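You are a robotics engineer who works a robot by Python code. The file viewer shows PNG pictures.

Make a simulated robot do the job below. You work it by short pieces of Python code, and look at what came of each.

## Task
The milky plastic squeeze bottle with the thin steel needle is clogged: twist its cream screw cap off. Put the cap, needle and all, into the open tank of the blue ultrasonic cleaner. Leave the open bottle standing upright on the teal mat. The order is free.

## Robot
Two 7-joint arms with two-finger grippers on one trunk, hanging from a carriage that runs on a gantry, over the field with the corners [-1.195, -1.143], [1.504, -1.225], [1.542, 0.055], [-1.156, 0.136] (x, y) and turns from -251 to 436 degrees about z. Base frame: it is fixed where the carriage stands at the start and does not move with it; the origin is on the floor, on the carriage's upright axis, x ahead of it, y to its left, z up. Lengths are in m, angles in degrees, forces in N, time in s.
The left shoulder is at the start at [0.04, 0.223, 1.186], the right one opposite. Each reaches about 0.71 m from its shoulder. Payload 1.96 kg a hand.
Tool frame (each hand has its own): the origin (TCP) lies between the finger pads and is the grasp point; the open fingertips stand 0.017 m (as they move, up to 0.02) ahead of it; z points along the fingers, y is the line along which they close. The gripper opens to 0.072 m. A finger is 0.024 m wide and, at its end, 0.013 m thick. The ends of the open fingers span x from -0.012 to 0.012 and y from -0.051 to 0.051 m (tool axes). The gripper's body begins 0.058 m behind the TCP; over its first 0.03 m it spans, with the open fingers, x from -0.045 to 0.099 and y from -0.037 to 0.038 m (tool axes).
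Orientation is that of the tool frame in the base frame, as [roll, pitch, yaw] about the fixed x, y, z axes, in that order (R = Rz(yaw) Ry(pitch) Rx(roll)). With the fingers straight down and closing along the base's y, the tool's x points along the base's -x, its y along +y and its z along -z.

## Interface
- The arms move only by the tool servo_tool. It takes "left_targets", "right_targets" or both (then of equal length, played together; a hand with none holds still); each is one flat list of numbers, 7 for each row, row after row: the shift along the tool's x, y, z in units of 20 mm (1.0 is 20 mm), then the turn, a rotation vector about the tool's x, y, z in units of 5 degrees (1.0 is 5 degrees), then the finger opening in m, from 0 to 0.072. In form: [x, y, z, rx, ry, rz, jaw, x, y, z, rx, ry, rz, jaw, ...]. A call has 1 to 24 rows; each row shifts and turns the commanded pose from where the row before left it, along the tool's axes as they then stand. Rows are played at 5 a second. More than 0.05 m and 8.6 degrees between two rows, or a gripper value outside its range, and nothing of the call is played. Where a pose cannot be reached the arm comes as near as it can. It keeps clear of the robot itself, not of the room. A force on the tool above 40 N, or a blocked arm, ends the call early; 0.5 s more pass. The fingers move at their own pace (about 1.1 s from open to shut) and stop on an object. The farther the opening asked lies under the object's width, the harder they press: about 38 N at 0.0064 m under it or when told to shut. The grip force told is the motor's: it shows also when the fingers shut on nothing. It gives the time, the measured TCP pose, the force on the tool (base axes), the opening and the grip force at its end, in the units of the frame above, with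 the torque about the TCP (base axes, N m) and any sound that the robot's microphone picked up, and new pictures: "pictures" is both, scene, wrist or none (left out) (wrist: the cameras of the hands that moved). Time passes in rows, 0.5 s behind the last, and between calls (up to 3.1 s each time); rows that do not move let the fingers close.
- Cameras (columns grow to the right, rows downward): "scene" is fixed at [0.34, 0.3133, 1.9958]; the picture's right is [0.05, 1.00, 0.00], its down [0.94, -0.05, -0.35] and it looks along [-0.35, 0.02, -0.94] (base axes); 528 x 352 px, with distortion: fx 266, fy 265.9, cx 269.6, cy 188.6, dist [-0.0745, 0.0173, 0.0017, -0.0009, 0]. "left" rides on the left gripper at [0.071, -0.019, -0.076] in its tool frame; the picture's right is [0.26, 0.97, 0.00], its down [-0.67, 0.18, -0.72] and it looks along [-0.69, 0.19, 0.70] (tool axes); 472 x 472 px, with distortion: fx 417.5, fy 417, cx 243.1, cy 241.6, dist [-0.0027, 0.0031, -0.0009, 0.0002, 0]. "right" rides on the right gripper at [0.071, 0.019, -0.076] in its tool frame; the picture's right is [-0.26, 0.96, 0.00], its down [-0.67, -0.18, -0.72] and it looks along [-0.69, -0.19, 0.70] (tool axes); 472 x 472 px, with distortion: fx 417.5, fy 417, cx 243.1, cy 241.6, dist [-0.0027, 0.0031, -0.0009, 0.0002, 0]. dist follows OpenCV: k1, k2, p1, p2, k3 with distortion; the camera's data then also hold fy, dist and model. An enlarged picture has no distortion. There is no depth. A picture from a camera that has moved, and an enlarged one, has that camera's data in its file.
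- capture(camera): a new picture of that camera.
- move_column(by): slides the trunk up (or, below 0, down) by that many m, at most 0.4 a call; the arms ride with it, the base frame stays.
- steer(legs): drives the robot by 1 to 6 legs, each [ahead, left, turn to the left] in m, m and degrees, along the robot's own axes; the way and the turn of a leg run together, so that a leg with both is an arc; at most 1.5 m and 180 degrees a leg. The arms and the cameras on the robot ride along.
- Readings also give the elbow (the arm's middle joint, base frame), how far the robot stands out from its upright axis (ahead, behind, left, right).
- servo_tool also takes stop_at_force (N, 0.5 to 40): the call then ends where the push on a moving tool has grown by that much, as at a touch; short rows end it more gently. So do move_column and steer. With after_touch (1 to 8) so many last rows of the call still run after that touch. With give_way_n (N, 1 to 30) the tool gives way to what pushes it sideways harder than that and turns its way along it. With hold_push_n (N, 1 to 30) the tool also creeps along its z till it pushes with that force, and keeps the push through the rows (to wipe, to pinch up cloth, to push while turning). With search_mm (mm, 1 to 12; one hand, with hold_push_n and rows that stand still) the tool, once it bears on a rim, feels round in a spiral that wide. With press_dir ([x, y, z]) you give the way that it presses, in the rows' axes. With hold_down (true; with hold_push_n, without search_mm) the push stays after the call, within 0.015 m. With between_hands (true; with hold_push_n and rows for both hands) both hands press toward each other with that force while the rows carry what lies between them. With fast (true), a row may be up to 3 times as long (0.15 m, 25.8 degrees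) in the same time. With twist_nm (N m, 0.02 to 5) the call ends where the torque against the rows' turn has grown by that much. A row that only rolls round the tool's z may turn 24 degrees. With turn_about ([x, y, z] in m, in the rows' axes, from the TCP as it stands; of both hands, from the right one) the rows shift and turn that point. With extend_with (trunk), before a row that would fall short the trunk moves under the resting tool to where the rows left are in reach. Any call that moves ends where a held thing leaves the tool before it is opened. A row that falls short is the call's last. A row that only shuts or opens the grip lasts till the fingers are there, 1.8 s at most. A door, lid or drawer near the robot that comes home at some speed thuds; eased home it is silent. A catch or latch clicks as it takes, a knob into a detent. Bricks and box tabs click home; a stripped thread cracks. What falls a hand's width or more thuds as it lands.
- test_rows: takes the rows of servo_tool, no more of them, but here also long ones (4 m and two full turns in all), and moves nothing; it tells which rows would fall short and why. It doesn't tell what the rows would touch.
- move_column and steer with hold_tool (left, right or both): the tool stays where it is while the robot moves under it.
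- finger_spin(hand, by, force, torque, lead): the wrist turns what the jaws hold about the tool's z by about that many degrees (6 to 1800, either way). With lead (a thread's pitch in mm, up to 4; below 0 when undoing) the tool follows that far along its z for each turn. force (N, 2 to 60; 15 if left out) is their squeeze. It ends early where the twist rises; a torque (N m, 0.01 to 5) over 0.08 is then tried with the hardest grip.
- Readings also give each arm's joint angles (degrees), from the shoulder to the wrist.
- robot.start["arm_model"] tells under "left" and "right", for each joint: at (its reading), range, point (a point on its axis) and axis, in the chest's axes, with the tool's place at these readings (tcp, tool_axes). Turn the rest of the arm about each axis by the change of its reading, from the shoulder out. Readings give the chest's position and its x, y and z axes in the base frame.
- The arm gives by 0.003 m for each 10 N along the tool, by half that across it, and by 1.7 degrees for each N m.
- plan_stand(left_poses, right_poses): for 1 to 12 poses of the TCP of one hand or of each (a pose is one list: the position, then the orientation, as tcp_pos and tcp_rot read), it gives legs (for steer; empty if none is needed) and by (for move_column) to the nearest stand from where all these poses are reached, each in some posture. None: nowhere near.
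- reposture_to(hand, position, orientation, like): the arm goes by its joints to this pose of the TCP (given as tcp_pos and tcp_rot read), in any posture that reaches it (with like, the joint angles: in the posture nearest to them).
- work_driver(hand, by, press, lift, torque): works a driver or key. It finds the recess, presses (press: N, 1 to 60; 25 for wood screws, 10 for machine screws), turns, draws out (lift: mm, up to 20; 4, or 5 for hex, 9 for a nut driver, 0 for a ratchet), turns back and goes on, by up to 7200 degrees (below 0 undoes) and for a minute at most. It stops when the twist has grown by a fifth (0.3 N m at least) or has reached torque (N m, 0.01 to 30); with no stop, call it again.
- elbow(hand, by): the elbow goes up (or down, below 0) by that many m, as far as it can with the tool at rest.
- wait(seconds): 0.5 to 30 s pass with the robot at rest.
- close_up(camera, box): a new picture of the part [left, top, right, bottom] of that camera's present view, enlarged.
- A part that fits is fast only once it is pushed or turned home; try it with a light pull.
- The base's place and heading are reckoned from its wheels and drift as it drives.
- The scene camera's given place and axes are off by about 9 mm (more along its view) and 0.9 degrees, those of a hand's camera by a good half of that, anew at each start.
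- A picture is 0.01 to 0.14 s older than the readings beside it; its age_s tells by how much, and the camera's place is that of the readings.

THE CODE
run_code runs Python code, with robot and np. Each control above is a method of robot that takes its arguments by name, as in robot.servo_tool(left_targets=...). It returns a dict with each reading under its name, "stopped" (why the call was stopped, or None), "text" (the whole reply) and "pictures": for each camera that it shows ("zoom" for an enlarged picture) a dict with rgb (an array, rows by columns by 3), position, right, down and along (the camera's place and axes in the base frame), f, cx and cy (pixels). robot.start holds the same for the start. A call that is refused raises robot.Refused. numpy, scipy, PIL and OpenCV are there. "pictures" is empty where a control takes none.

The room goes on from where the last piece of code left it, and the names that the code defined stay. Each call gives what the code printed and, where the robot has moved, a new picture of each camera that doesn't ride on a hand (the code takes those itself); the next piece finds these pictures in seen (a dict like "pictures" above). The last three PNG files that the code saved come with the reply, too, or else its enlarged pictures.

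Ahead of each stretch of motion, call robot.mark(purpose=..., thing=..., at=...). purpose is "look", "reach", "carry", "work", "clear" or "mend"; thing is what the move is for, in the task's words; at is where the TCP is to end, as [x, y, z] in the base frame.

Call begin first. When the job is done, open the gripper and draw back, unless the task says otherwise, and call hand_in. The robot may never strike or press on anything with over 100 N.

Request:
begin()

```text
The code runs in /workdir/runs/start0.
clock: 0.0
left_tcp_pos: [0.2624, 0.3993, 1.1355]
left_tcp_rot: [-180.0, 0.0, 180.0]
left_contact_force: [-0.6, -0.6, 0.8]
left_wrist_torque: [0.0, 0.02, 0.03]
left_grip_width: 0.0721
left_grip_force: 0.2
left_joint angles: [169.6, -4.8, -48.6, 121.2, -18.9, -53.9, -32.4]
left_elbow: [0.1047, 0.2179, 1.4414]
right_tcp_pos: [0.311, 0.0019, 1.1521]
right_tcp_rot: [-180.0, 0.0, -179.9]
right_contact_force: [-0.3, 0.5, -0.4]
right_wrist_torque: [-0.02, 0.01, 0.01]
right_grip_width: 0.0719
right_grip_force: 0.1
right_joint angles: [157.7, -2.6, 54.9, 100.3, 34.6, -59.7, 22.4]
right_elbow: [0.1526, -0.1885, 1.4214]
trunk travel left (down, up): [-0.509, 0.331]
robot x, y, heading: [-0.0003, 0.0013, 0.1]
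stands out: [0.357, 0.094, 0.451, 0.283]
chest position: [-0.0002, 0.0002, 1.1859]
chest axes: [[1.0, 0.0, 0.0], [0.0, 1.0, 0.0], [0.0, 0.0, 1.0]]
at 0 s; pictures: scene
```

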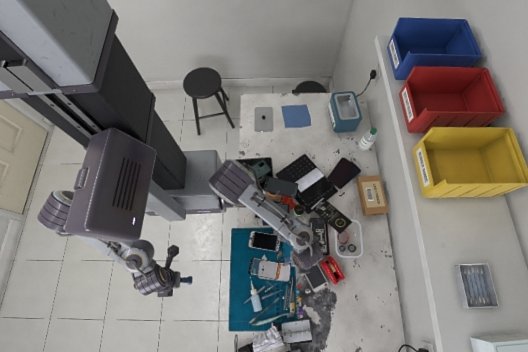

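```python
from PIL import Image
import json
print(robot.start.keys())
print(robot.start['arm_model'])
s=robot.start['pictures']['scene']
print({k:v for k,v in s.items() if k!='rgb'})
Image.fromarray(s['rgb']).resize((1584,1056),Image.LANCZOS).save('a.png')
r=robot.close_up(camera='scene',box=[215,220,345,340]); print(r['text'])
Image.fromarray(r['pictures']['zoom']['rgb']).save('b.png')
z1=r['pictures']['zoom']
r=robot.close_up(camera='scene',box=[300,70,400,160]); print(r['text'])
Image.fromarray(r['pictures']['zoom']['rgb']).save('c.png')
z2=r['pictures']['zoom']
print({k:v for k,v in z2.items() if k!='rgb'})
```

```text
dict_keys(['stopped', 'text', 'clock', 'left_tcp_pos', 'left_tcp_rot', 'left_contact_force', 'left_wrist_torque', 'left_grip_width', 'left_grip_force', 'left_joint angles', 'left_elbow', 'right_tcp_pos', 'right_tcp_rot', 'right_contact_force', 'right_wrist_torque', 'right_grip_width', 'right_grip_force', 'right_joint angles', 'right_elbow', 'trunk travel left (down, up)', 'robot x, y, heading', 'stands out', 'chest position', 'chest axes', 'pictures', 'arm_model'])
{'left': {'at': [169.6, -4.83, -48.61, 121.23, -18.85, -53.94, -32.42], 'range': [[-66.0, 170.0], [-23.0, 147.0], [-147.0, 147.0], [2.0, 144.0], [-84.0, 84.0], [-115.0, 115.0], [-172.0, 172.0]], 'point': [[0.04, 0.1579, 0.0], [0.04, 0.2227, 0.0], [0.0541, 0.2161, 0.0766], [0.1053, 0.2215, 0.2538], [0.2155, 0.3695, 0.1626], [0.2628, 0.3996, 0.1217], [0.2628, 0.3996, 0.0667]], 'axis': [[0.0, -1.0, 0.0], [-0.9836, 0.0, 0.1806], [-0.1799, 0.0842, -0.9801], [-0.7278, 0.6589, 0.1902], [0.497, 0.3156, 0.8083], [0.5361, -0.8442, 0.0], [0.0, 0.0, 1.0]], 'slides': [False, False, False, False, False, False, False], 'tcp': [0.2628, 0.3996, -0.0513], 'tool_axes': [[-1.0, 0.0, 0.0], [0.0, 1.0, 0.0], [0.0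, 0.0, -1.0]]}, 'right': {'at': [157.71, -2.62, 54.95, 100.33, 34.6, -59.73, 22.36], 'range': [[-66.0, 170.0], [-23.0, 147.0], [-147.0, 147.0], [2.0, 144.0], [-84.0, 84.0], [-115.0, 115.0], [-172.0, 172.0]], 'point': [[0.04, -0.1579, 0.0], [0.04, -0.2227, 0.0], [0.0696, -0.2191, 0.0723], [0.1531, -0.188, 0.2339], [0.2559, -0.0203, 0.1734], [0.3114, 0.0026, 0.1384], [0.3114, 0.0026, 0.0834]], 'axis': [[0.0, -1.0, 0.0], [0.9253, 0.0, -0.3793], [0.3789, 0.0458, 0.9243], [-0.7674, 0.5737, 0.2862], [-0.4655, -0.1917, -0.864], [0.3814, -0.9244, -0.0003], [0.0005, 0.0006, -1.0]], 'slides': [False, False, False, False, False, False, False], 'tcp': [0.3115, 0.0027, -0.0346], 'tool_axes': [[-1.0, -0.001, -0.0005], [-0.001, 1.0, 0.0006], [0.0005, 0.0006, -1.0]]}}
{'position': array([0.34  , 0.3133, 1.9958]), 'right': array([0.0489, 0.9988, 0.    ]), 'down': array([ 0.9373, -0.0459, -0.3456]), 'along': array([-0.3452,  0.0169, -0.9384]), 'f': 266.0, 'cx': 269.6, 'cy': 188.6, 'fy': 265.9, 'dist': array([-0.0745,  0.0173,  0.0017, -0.0009,  0.    ]), 'model': 'radial', 'age_s': 0.061}
2.86 times; it has an f, cx and cy of its own
3.76 times; it has an f, cx and cy of its own
{'position': array([0.34  , 0.3133, 1.9958]), 'right': array([0.0489, 0.9988, 0.    ]), 'down': array([ 0.9373, -0.0459, -0.3456]), 'along': array([-0.3452,  0.0169, -0.9384]), 'f': 999.4, 'cx': -47.1, 'cy': 462.1, 'age_s': 0.061}
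at 0 s; pictures: a.png, b.png, c.png
```

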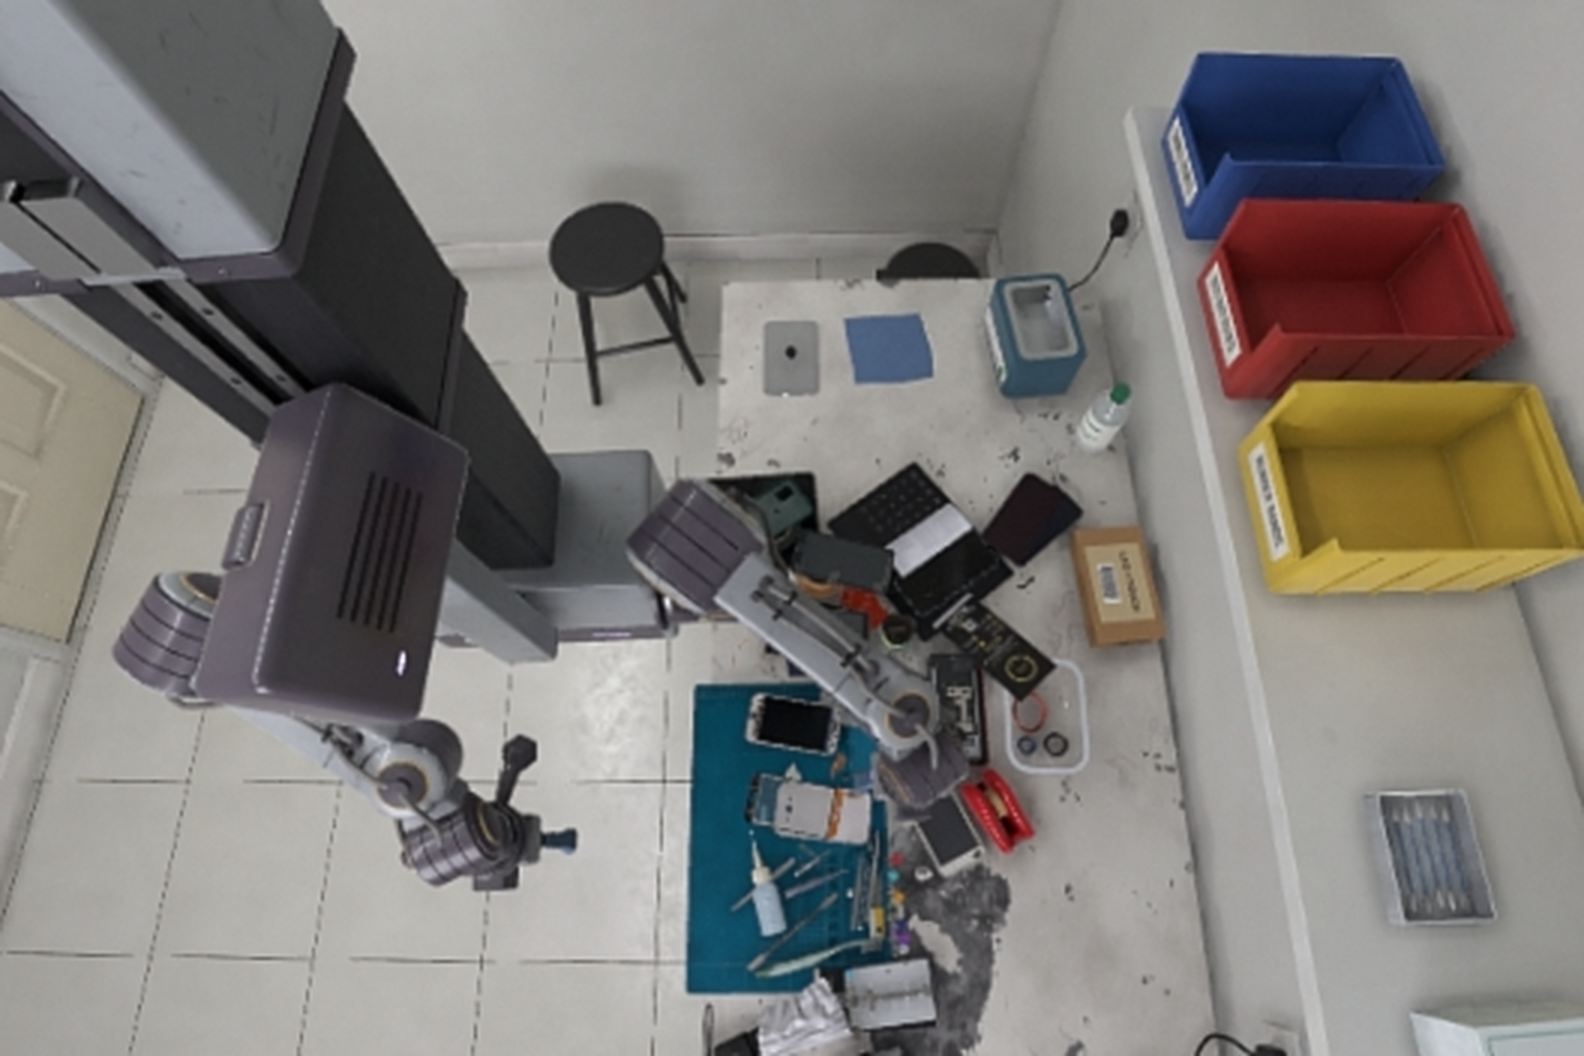

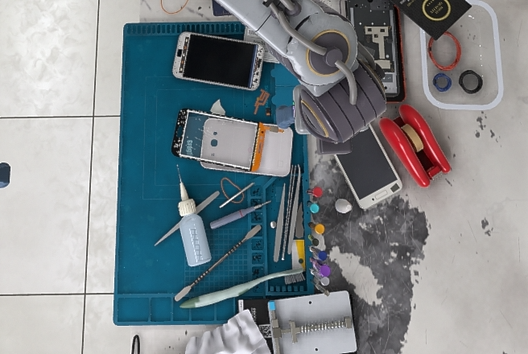

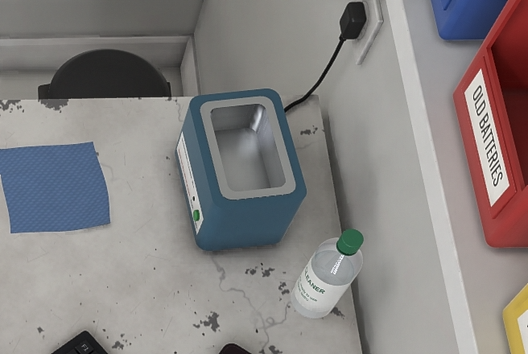

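```python
import cv2
def zoom(cam,box,name,scale=2):
    r=robot.close_up(camera=cam,box=box); z=r['pictures']['zoom']
    im=Image.fromarray(z['rgb']); im.resize((im.width*scale,im.height*scale),Image.LANCZOS).save(name)
    return z
def ray(p,u,v):
    if 'dist' in p and p['dist'] is not None:
        K=np.array([[p['f'],0,p['cx']],[0,p.get('fy',p['f']),p['cy']],[0,0,1.]])
        x,y=cv2.undistortPoints(np.array([[[u,v]]],float),K,np.array(p['dist'],float))[0,0]
    else:
        x=(u-p['cx'])/p['f']; y=(v-p['cy'])/p.get('fy',p['f'])
    d=np.array(p['along'])+x*np.array(p['right'])+y*np.array(p['down'])
    return np.array(p['position']),d/np.linalg.norm(d)
def onz(p,u,v,z):
    o,d=ray(p,u,v); return o+d*(z-o[2])/d[2]
def proj(p,P):
    q=np.array(P)-p['position']; x=q@p['right']/(q@p['along']); y=q@p['down']/(q@p['along'])
    if 'dist' in p:
        k1,k2,p1,p2,k3=p['dist']; r2=x*x+y*y; s=1+k1*r2+k2*r2*r2+k3*r2**3
        x,y=x*s+2*p1*x*y+p2*(r2+2*x*x), y*s+p1*(r2+2*y*y)+2*p2*x*y
    return np.array([p['cx']+p['f']*x,p['cy']+p.get('fy',p['f'])*y])
np.set_printoptions(precision=4,suppress=True)
zb=zoom('scene',[232,275,292,320],'a.png',3)
zm=zoom('scene',[222,255,312,335],'b.png',3)
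zc=zoom('scene',[320,85,372,137],'c.png',2)
for z in [0.7,0.75,0.8,0.85,0.9]:
    print(z,onz(s,256,302,z),onz(s,231,228,z),onz(s,229,331,z),onz(s,345,105,z+0.1),onz(s,241,94,z))
```

```text
0.7 [0.4073 0.2485 0.7   ] [0.0609 0.1363 0.7   ] [0.5227 0.1254 0.7   ] [-0.5706  0.7741  0.8   ] [-0.7552  0.1938  0.7   ]
0.75 [0.4047 0.251  0.75  ] [0.0717 0.1432 0.75  ] [0.5157 0.1326 0.75  ] [-0.5325  0.7549  0.85  ] [-0.713   0.1984  0.75  ]
0.8 [0.4021 0.2535 0.8   ] [0.0825 0.15   0.8   ] [0.5086 0.1399 0.8   ] [-0.4945  0.7356  0.9   ] [-0.6707  0.203   0.8   ]
0.85 [0.3995 0.256  0.85  ] [0.0932 0.1568 0.85  ] [0.5016 0.1472 0.85  ] [-0.4564  0.7163  0.95  ] [-0.6285  0.2076  0.85  ]
0.9 [0.397  0.2585 0.9   ] [0.104  0.1636 0.9   ] [0.4945 0.1544 0.9   ] [-0.4183  0.6971  1.    ] [-0.5862  0.2123  0.9   ]
at 0 s; pictures: a.png, b.png, c.png
```

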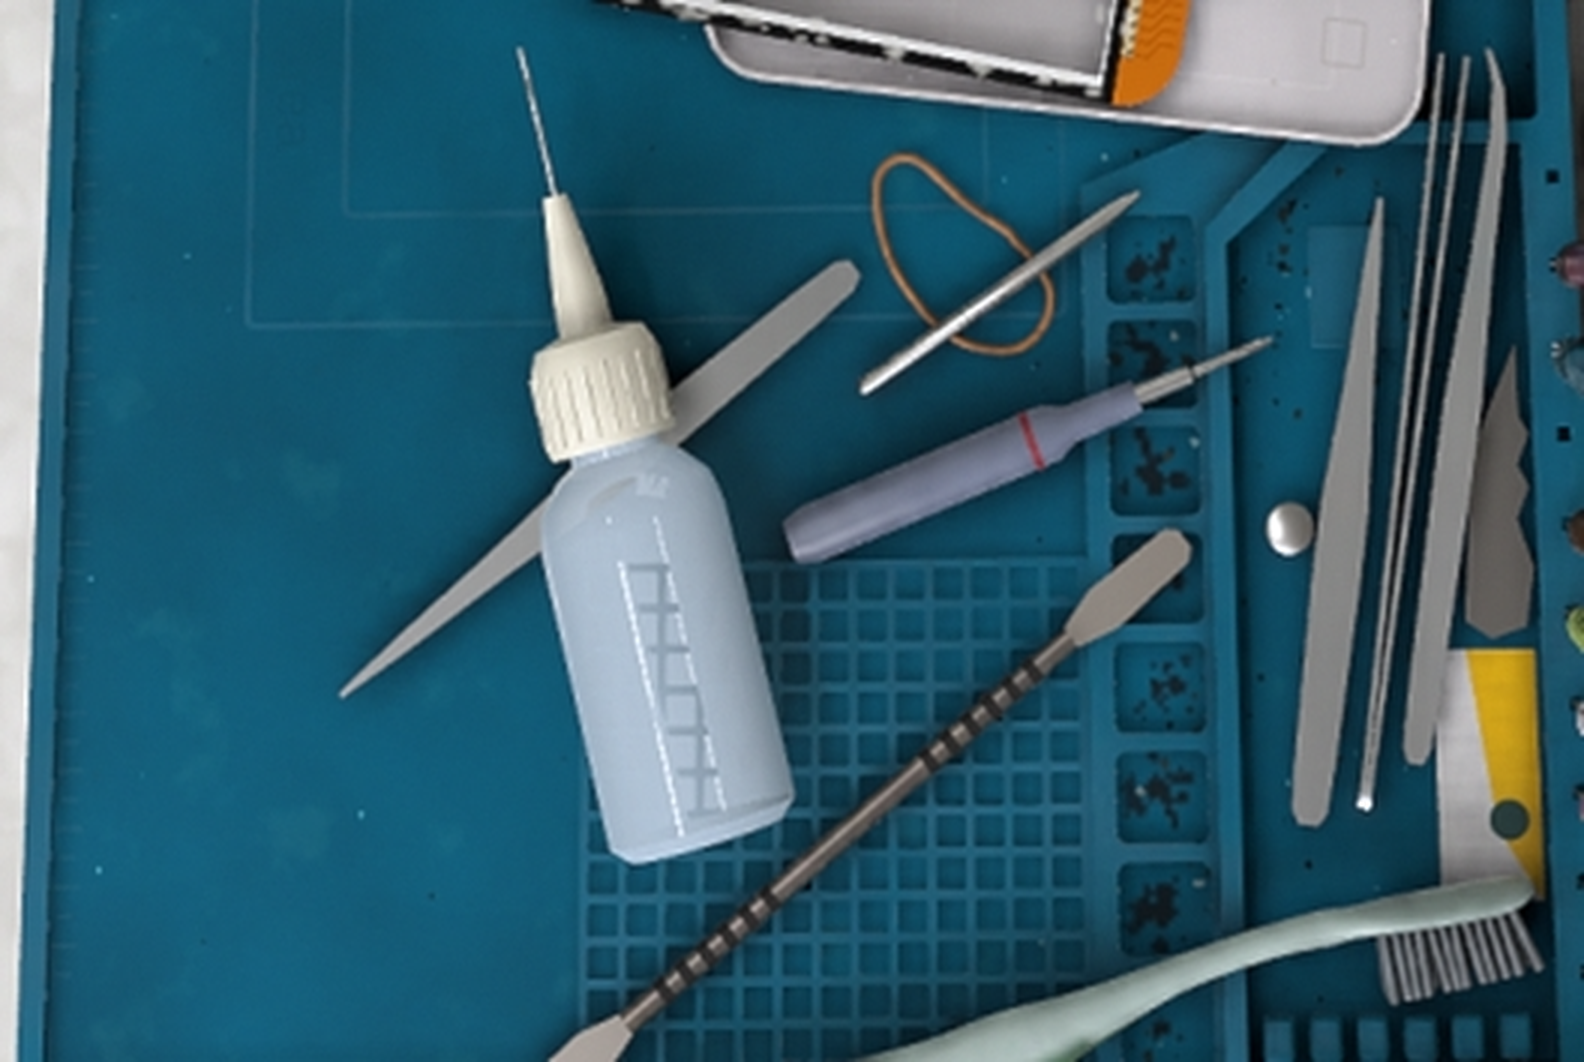

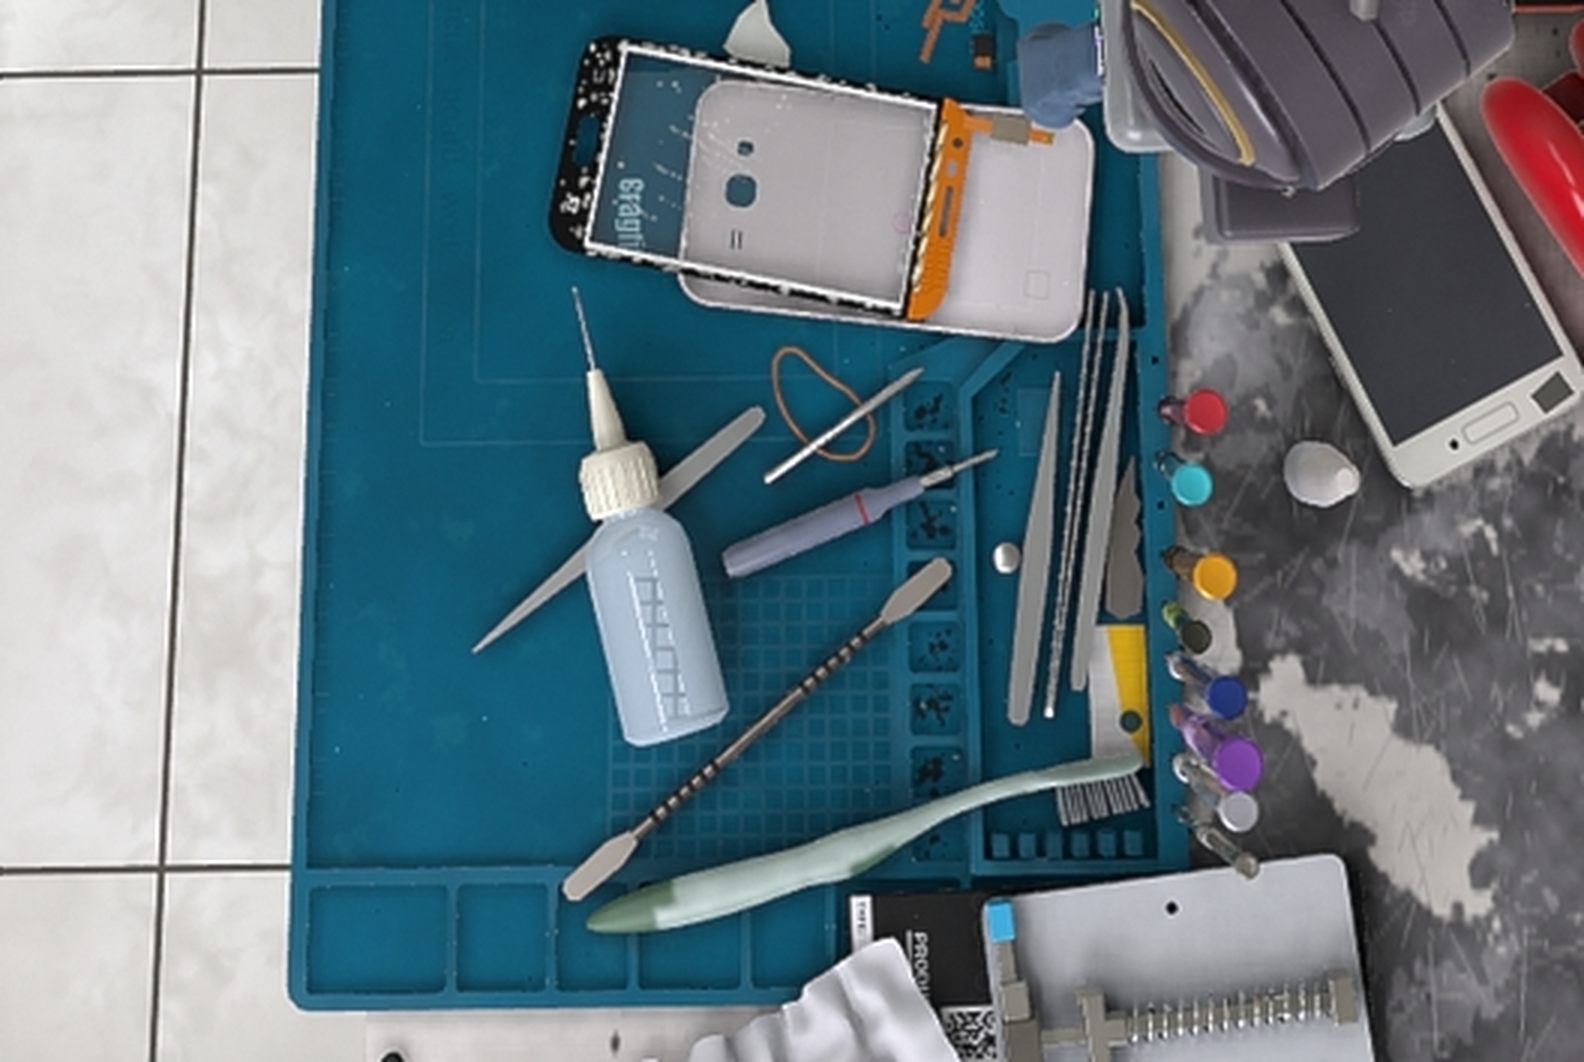

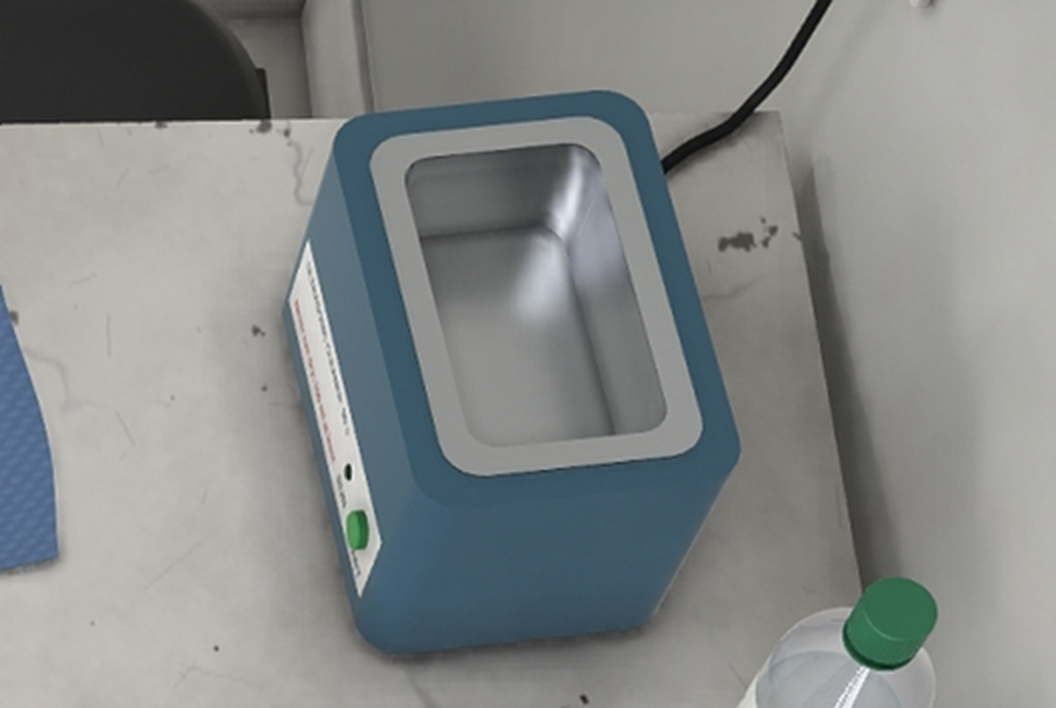

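```python
L0=robot.capture(camera='left')['pictures']['left']
R0=robot.capture(camera='right')['pictures']['right']
def sv(p,name,scale=2):
    im=Image.fromarray(p['rgb']); im.resize((im.width*scale,im.height*scale),Image.LANCZOS).save(name)
sv(L0,'a.png');sv(R0,'b.png')
for p in (L0,R0): print({k:v for k,v in p.items() if k!='rgb'})
```

```text
{'position': array([0.1926, 0.3801, 1.2086]), 'right': array([-0.2614,  0.9653, -0.0001]), 'down': array([0.6747, 0.1828, 0.7151]), 'along': array([ 0.6903,  0.1868, -0.699 ]), 'f': 417.5, 'cx': 243.1, 'cy': 241.6, 'fy': 417.0, 'dist': array([-0.0027,  0.0031, -0.0009,  0.0002,  0.    ]), 'model': 'radial', 'age_s': 0.086}
{'position': array([0.2399, 0.0219, 1.227 ]), 'right': array([ 0.2599,  0.9656, -0.0001]), 'down': array([ 0.6742, -0.1814,  0.7159]), 'along': array([ 0.6913, -0.1862, -0.6983]), 'f': 417.5, 'cx': 243.1, 'cy': 241.6, 'fy': 417.0, 'dist': array([-0.0027,  0.0031, -0.0009,  0.0002,  0.    ]), 'model': 'radial', 'age_s': 0.091}
at 0 s; pictures: a.png, b.png
```

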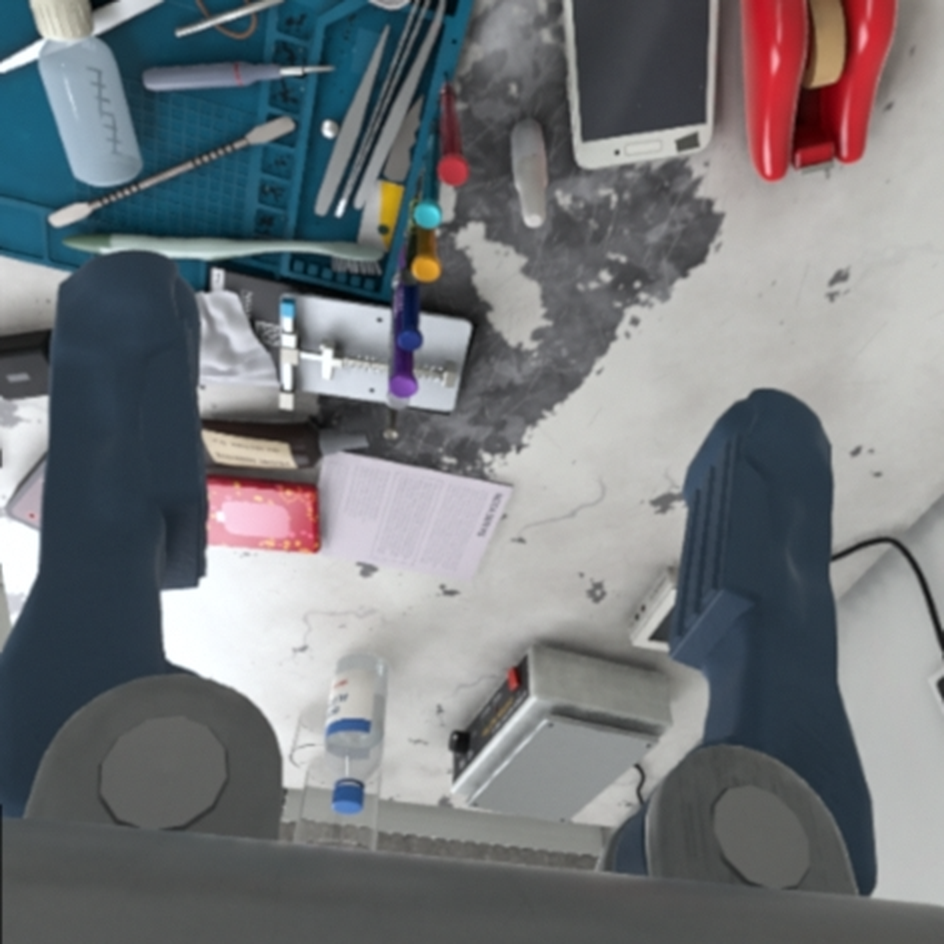

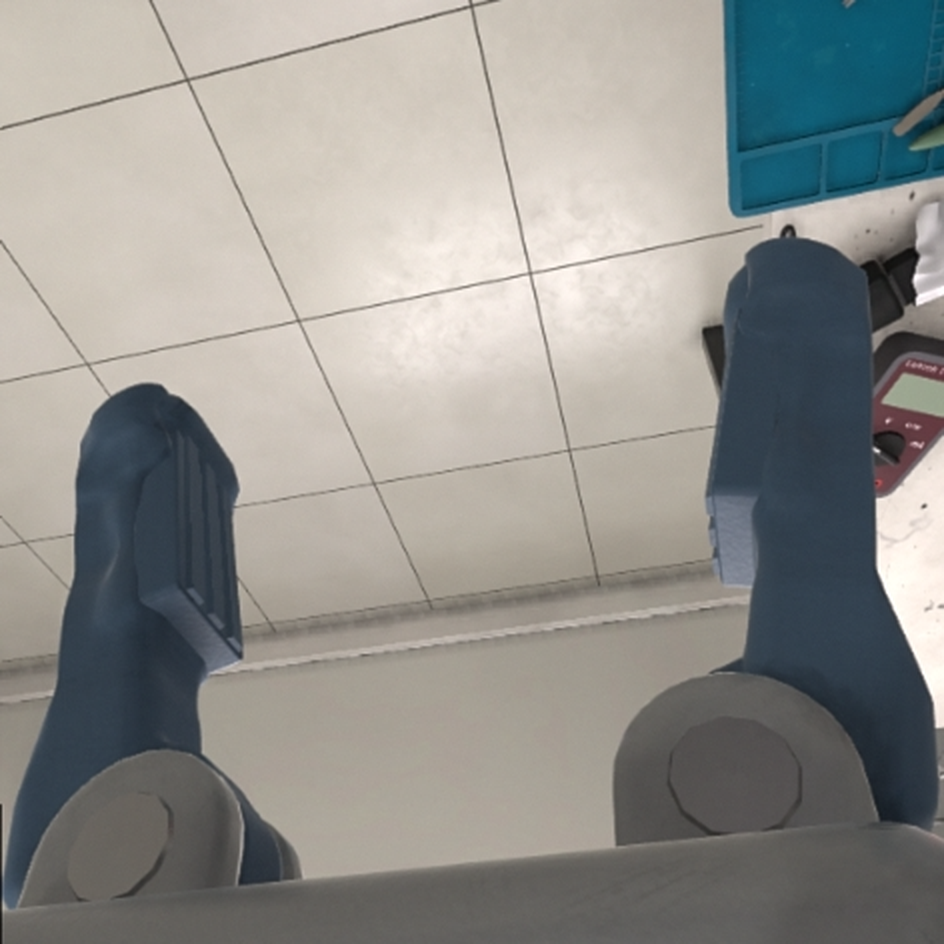

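```python
zl=zoom('left',[0,0,180,180],'a.png',3)
zr=zoom('right',[342,0,472,130],'b.png',2)
def tri(obs):
    A=np.zeros((3,3));b=np.zeros(3);rs=[]
    for p,u,v in obs:
        o,d=ray(p,u,v);M=np.eye(3)-np.outer(d,d);A+=M;b+=M@o;rs.append((o,M))
    X=np.linalg.solve(A,b)
    return X,[round(float(np.linalg.norm(M@(X-o))),4) for o,M in rs]
```

```text
at 0 s; pictures: a.png, b.png
```

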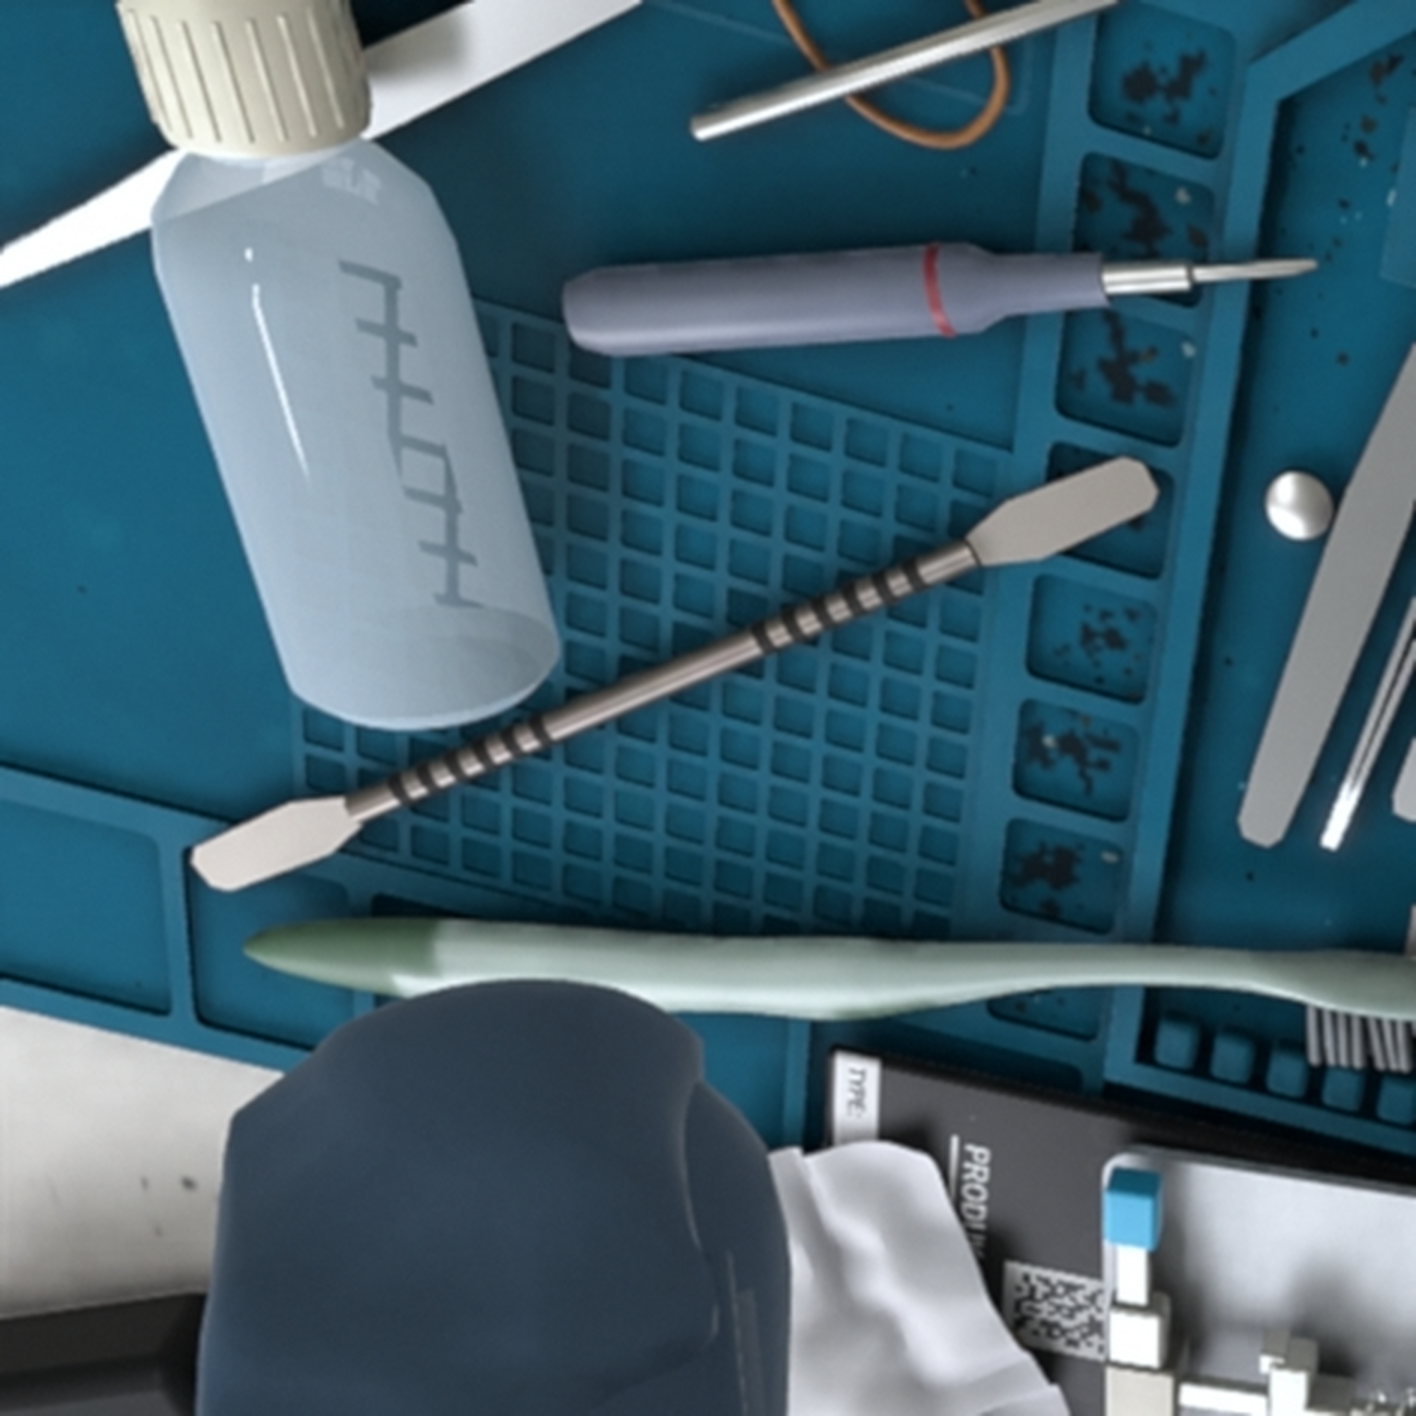

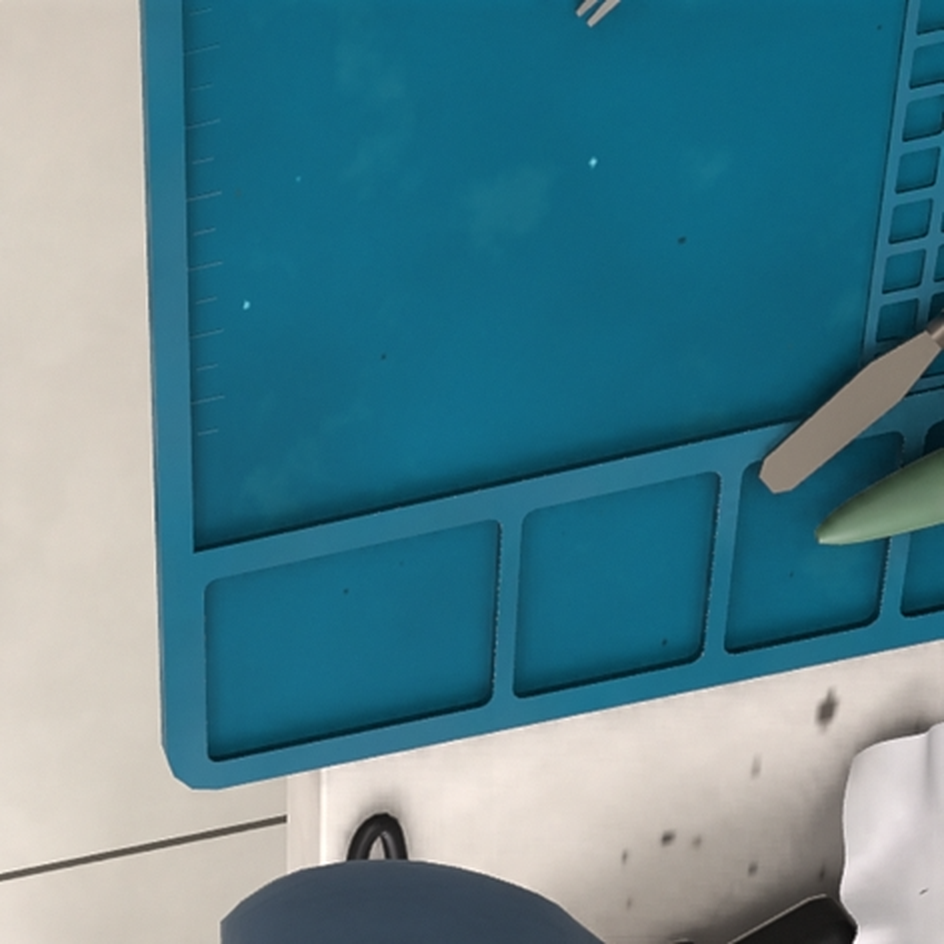

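```python
def px(p,u,v,sc): return (p,(u+.5)/sc-.5,(v+.5)/sc-.5)
F={'speck':[px(zl,82,589,3),px(zr,682,240,2),px(zb,432,896,3)],
'tb':[px(zl,245,951,3),px(zr,817,538,2),px(zm,587,923,3)],
'spud':[px(zl,203,875,3),px(zr,768,484,2),px(zm,570,892,3)]}
for k,o in F.items():
    print(k,'LR',tri(o[:2]),'LS',tri([o[0],o[2]]),'RS',tri(o[1:]),'all',tri(o))
G={'sdtip':[px(zl,1316,265,3),px(zb,1273,342,3)],'ball':[px(zl,1298,505,3),px(zb,1289,529,3)],'rod':[px(zl,695,129,3),px(zb,863,388,3)],'spud2':[px(zl,1150,474,3),px(zb,1183,538,3)],
'mark0':[px(zl,341,265,3),px(zb,628,568,3)],'mark1':[px(zl,482,606,3),px(zb,722,811,3)],'speck2':[px(zl,1251,876,3),px(zb,1308,863,3)]}
for k,o in G.items(): print(k,tri(o))
```

```text
speck LR (array([0.4566, 0.1812, 0.7475]), [0.0012, 0.0012]) LS (array([0.44  , 0.2047, 0.7866]), [0.008, 0.008]) RS (array([0.4593, 0.1978, 0.718 ]), [0.0116, 0.0116]) all (array([0.4524, 0.1909, 0.7501]), [0.0082, 0.0107, 0.0177])
tb LR (array([0.5053, 0.2018, 0.7556]), [0.0011, 0.0011]) LS (array([0.4864, 0.2229, 0.7909]), [0.0085, 0.0085]) RS (array([0.5068, 0.2177, 0.7333]), [0.0123, 0.0123]) all (array([0.5   , 0.2111, 0.7589]), [0.0078, 0.011, 0.0177])
spud LR (array([0.4965, 0.1951, 0.7514]), [0.0011, 0.0011]) LS (array([0.4774, 0.2176, 0.7886]), [0.0086, 0.0086]) RS (array([0.4983, 0.2117, 0.7272]), [0.0127, 0.0127]) all (array([0.4912, 0.2049, 0.7548]), [0.0081, 0.0113, 0.0183])
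sdtip (array([0.3551, 0.3588, 0.7911]), [0.0109, 0.0109])
ball (array([0.3881, 0.36  , 0.7825]), [0.0108, 0.0108])
rod (array([0.3579, 0.2853, 0.797 ]), [0.009, 0.009])
spud2 (array([0.388 , 0.3408, 0.7857]), [0.0104, 0.0104])
mark0 (array([0.3867, 0.2419, 0.7916]), [0.0081, 0.0081])
mark1 (array([0.4287, 0.2562, 0.7866]), [0.0091, 0.0091])
speck2 (array([0.4454, 0.36  , 0.7758]), [0.0107, 0.0107])
at 0 s; pictures: none, as the robot has not moved
```

```python
zg=zoom('scene',[125,238,205,302],'a.png',3)
zg2=zoom('scene',[275,230,340,285],'b.png',3)
zt=zoom('scene',[200,200,330,340],'c.png',3)
zc_=0.755+0.017
def P(u,v,z=zc_): return onz(*px(zb,u,v,3),z)
bot=P(706,838);tip=P(520,47);cb=P(613,448);ct=P(587,335);cn=P(555,196)
print(bot,tip,np.linalg.norm(tip-bot),[np.linalg.norm(q-bot) for q in (P(632,497),cb,ct,cn,tip)])
print('dia',np.linalg.norm(P(573,690)-P(759,645)),'cap',np.linalg.norm(P(533,405)-P(669,373)))
print(np.degrees(np.arctan2(*(tip-bot)[[1,0]])))
for n,q in dict(edge1=(150,200),corner=(175,775),tabedge=(325,800),tabedge2=(287,800),tw=(583,20),rimin=(195,550)).items(): print(n,onz(*px(zr,*q,2),0.752))
```

```text
[0.4387 0.2604 0.772 ] [0.2992 0.2295 0.772 ] 0.14286832335449418 [np.float64(0.05983294669780786), np.float64(0.06901002232599102), np.float64(0.08949331388473646), np.float64(0.11503134718844113), np.float64(0.14286832335449418)]
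dia 0.03517171048663548 cap 0.02606211644610825
-167.5160089095298
edge1 [0.4271 0.1035 0.752 ]
corner [0.5209 0.1019 0.752 ]
tabedge [0.5322 0.1262 0.752 ]
tabedge2 [0.5305 0.12   0.752 ]
tw [0.4187 0.1641 0.752 ]
rimin [0.4824 0.1072 0.752 ]
at 0 s; pictures: a.png, b.png, c.png
```

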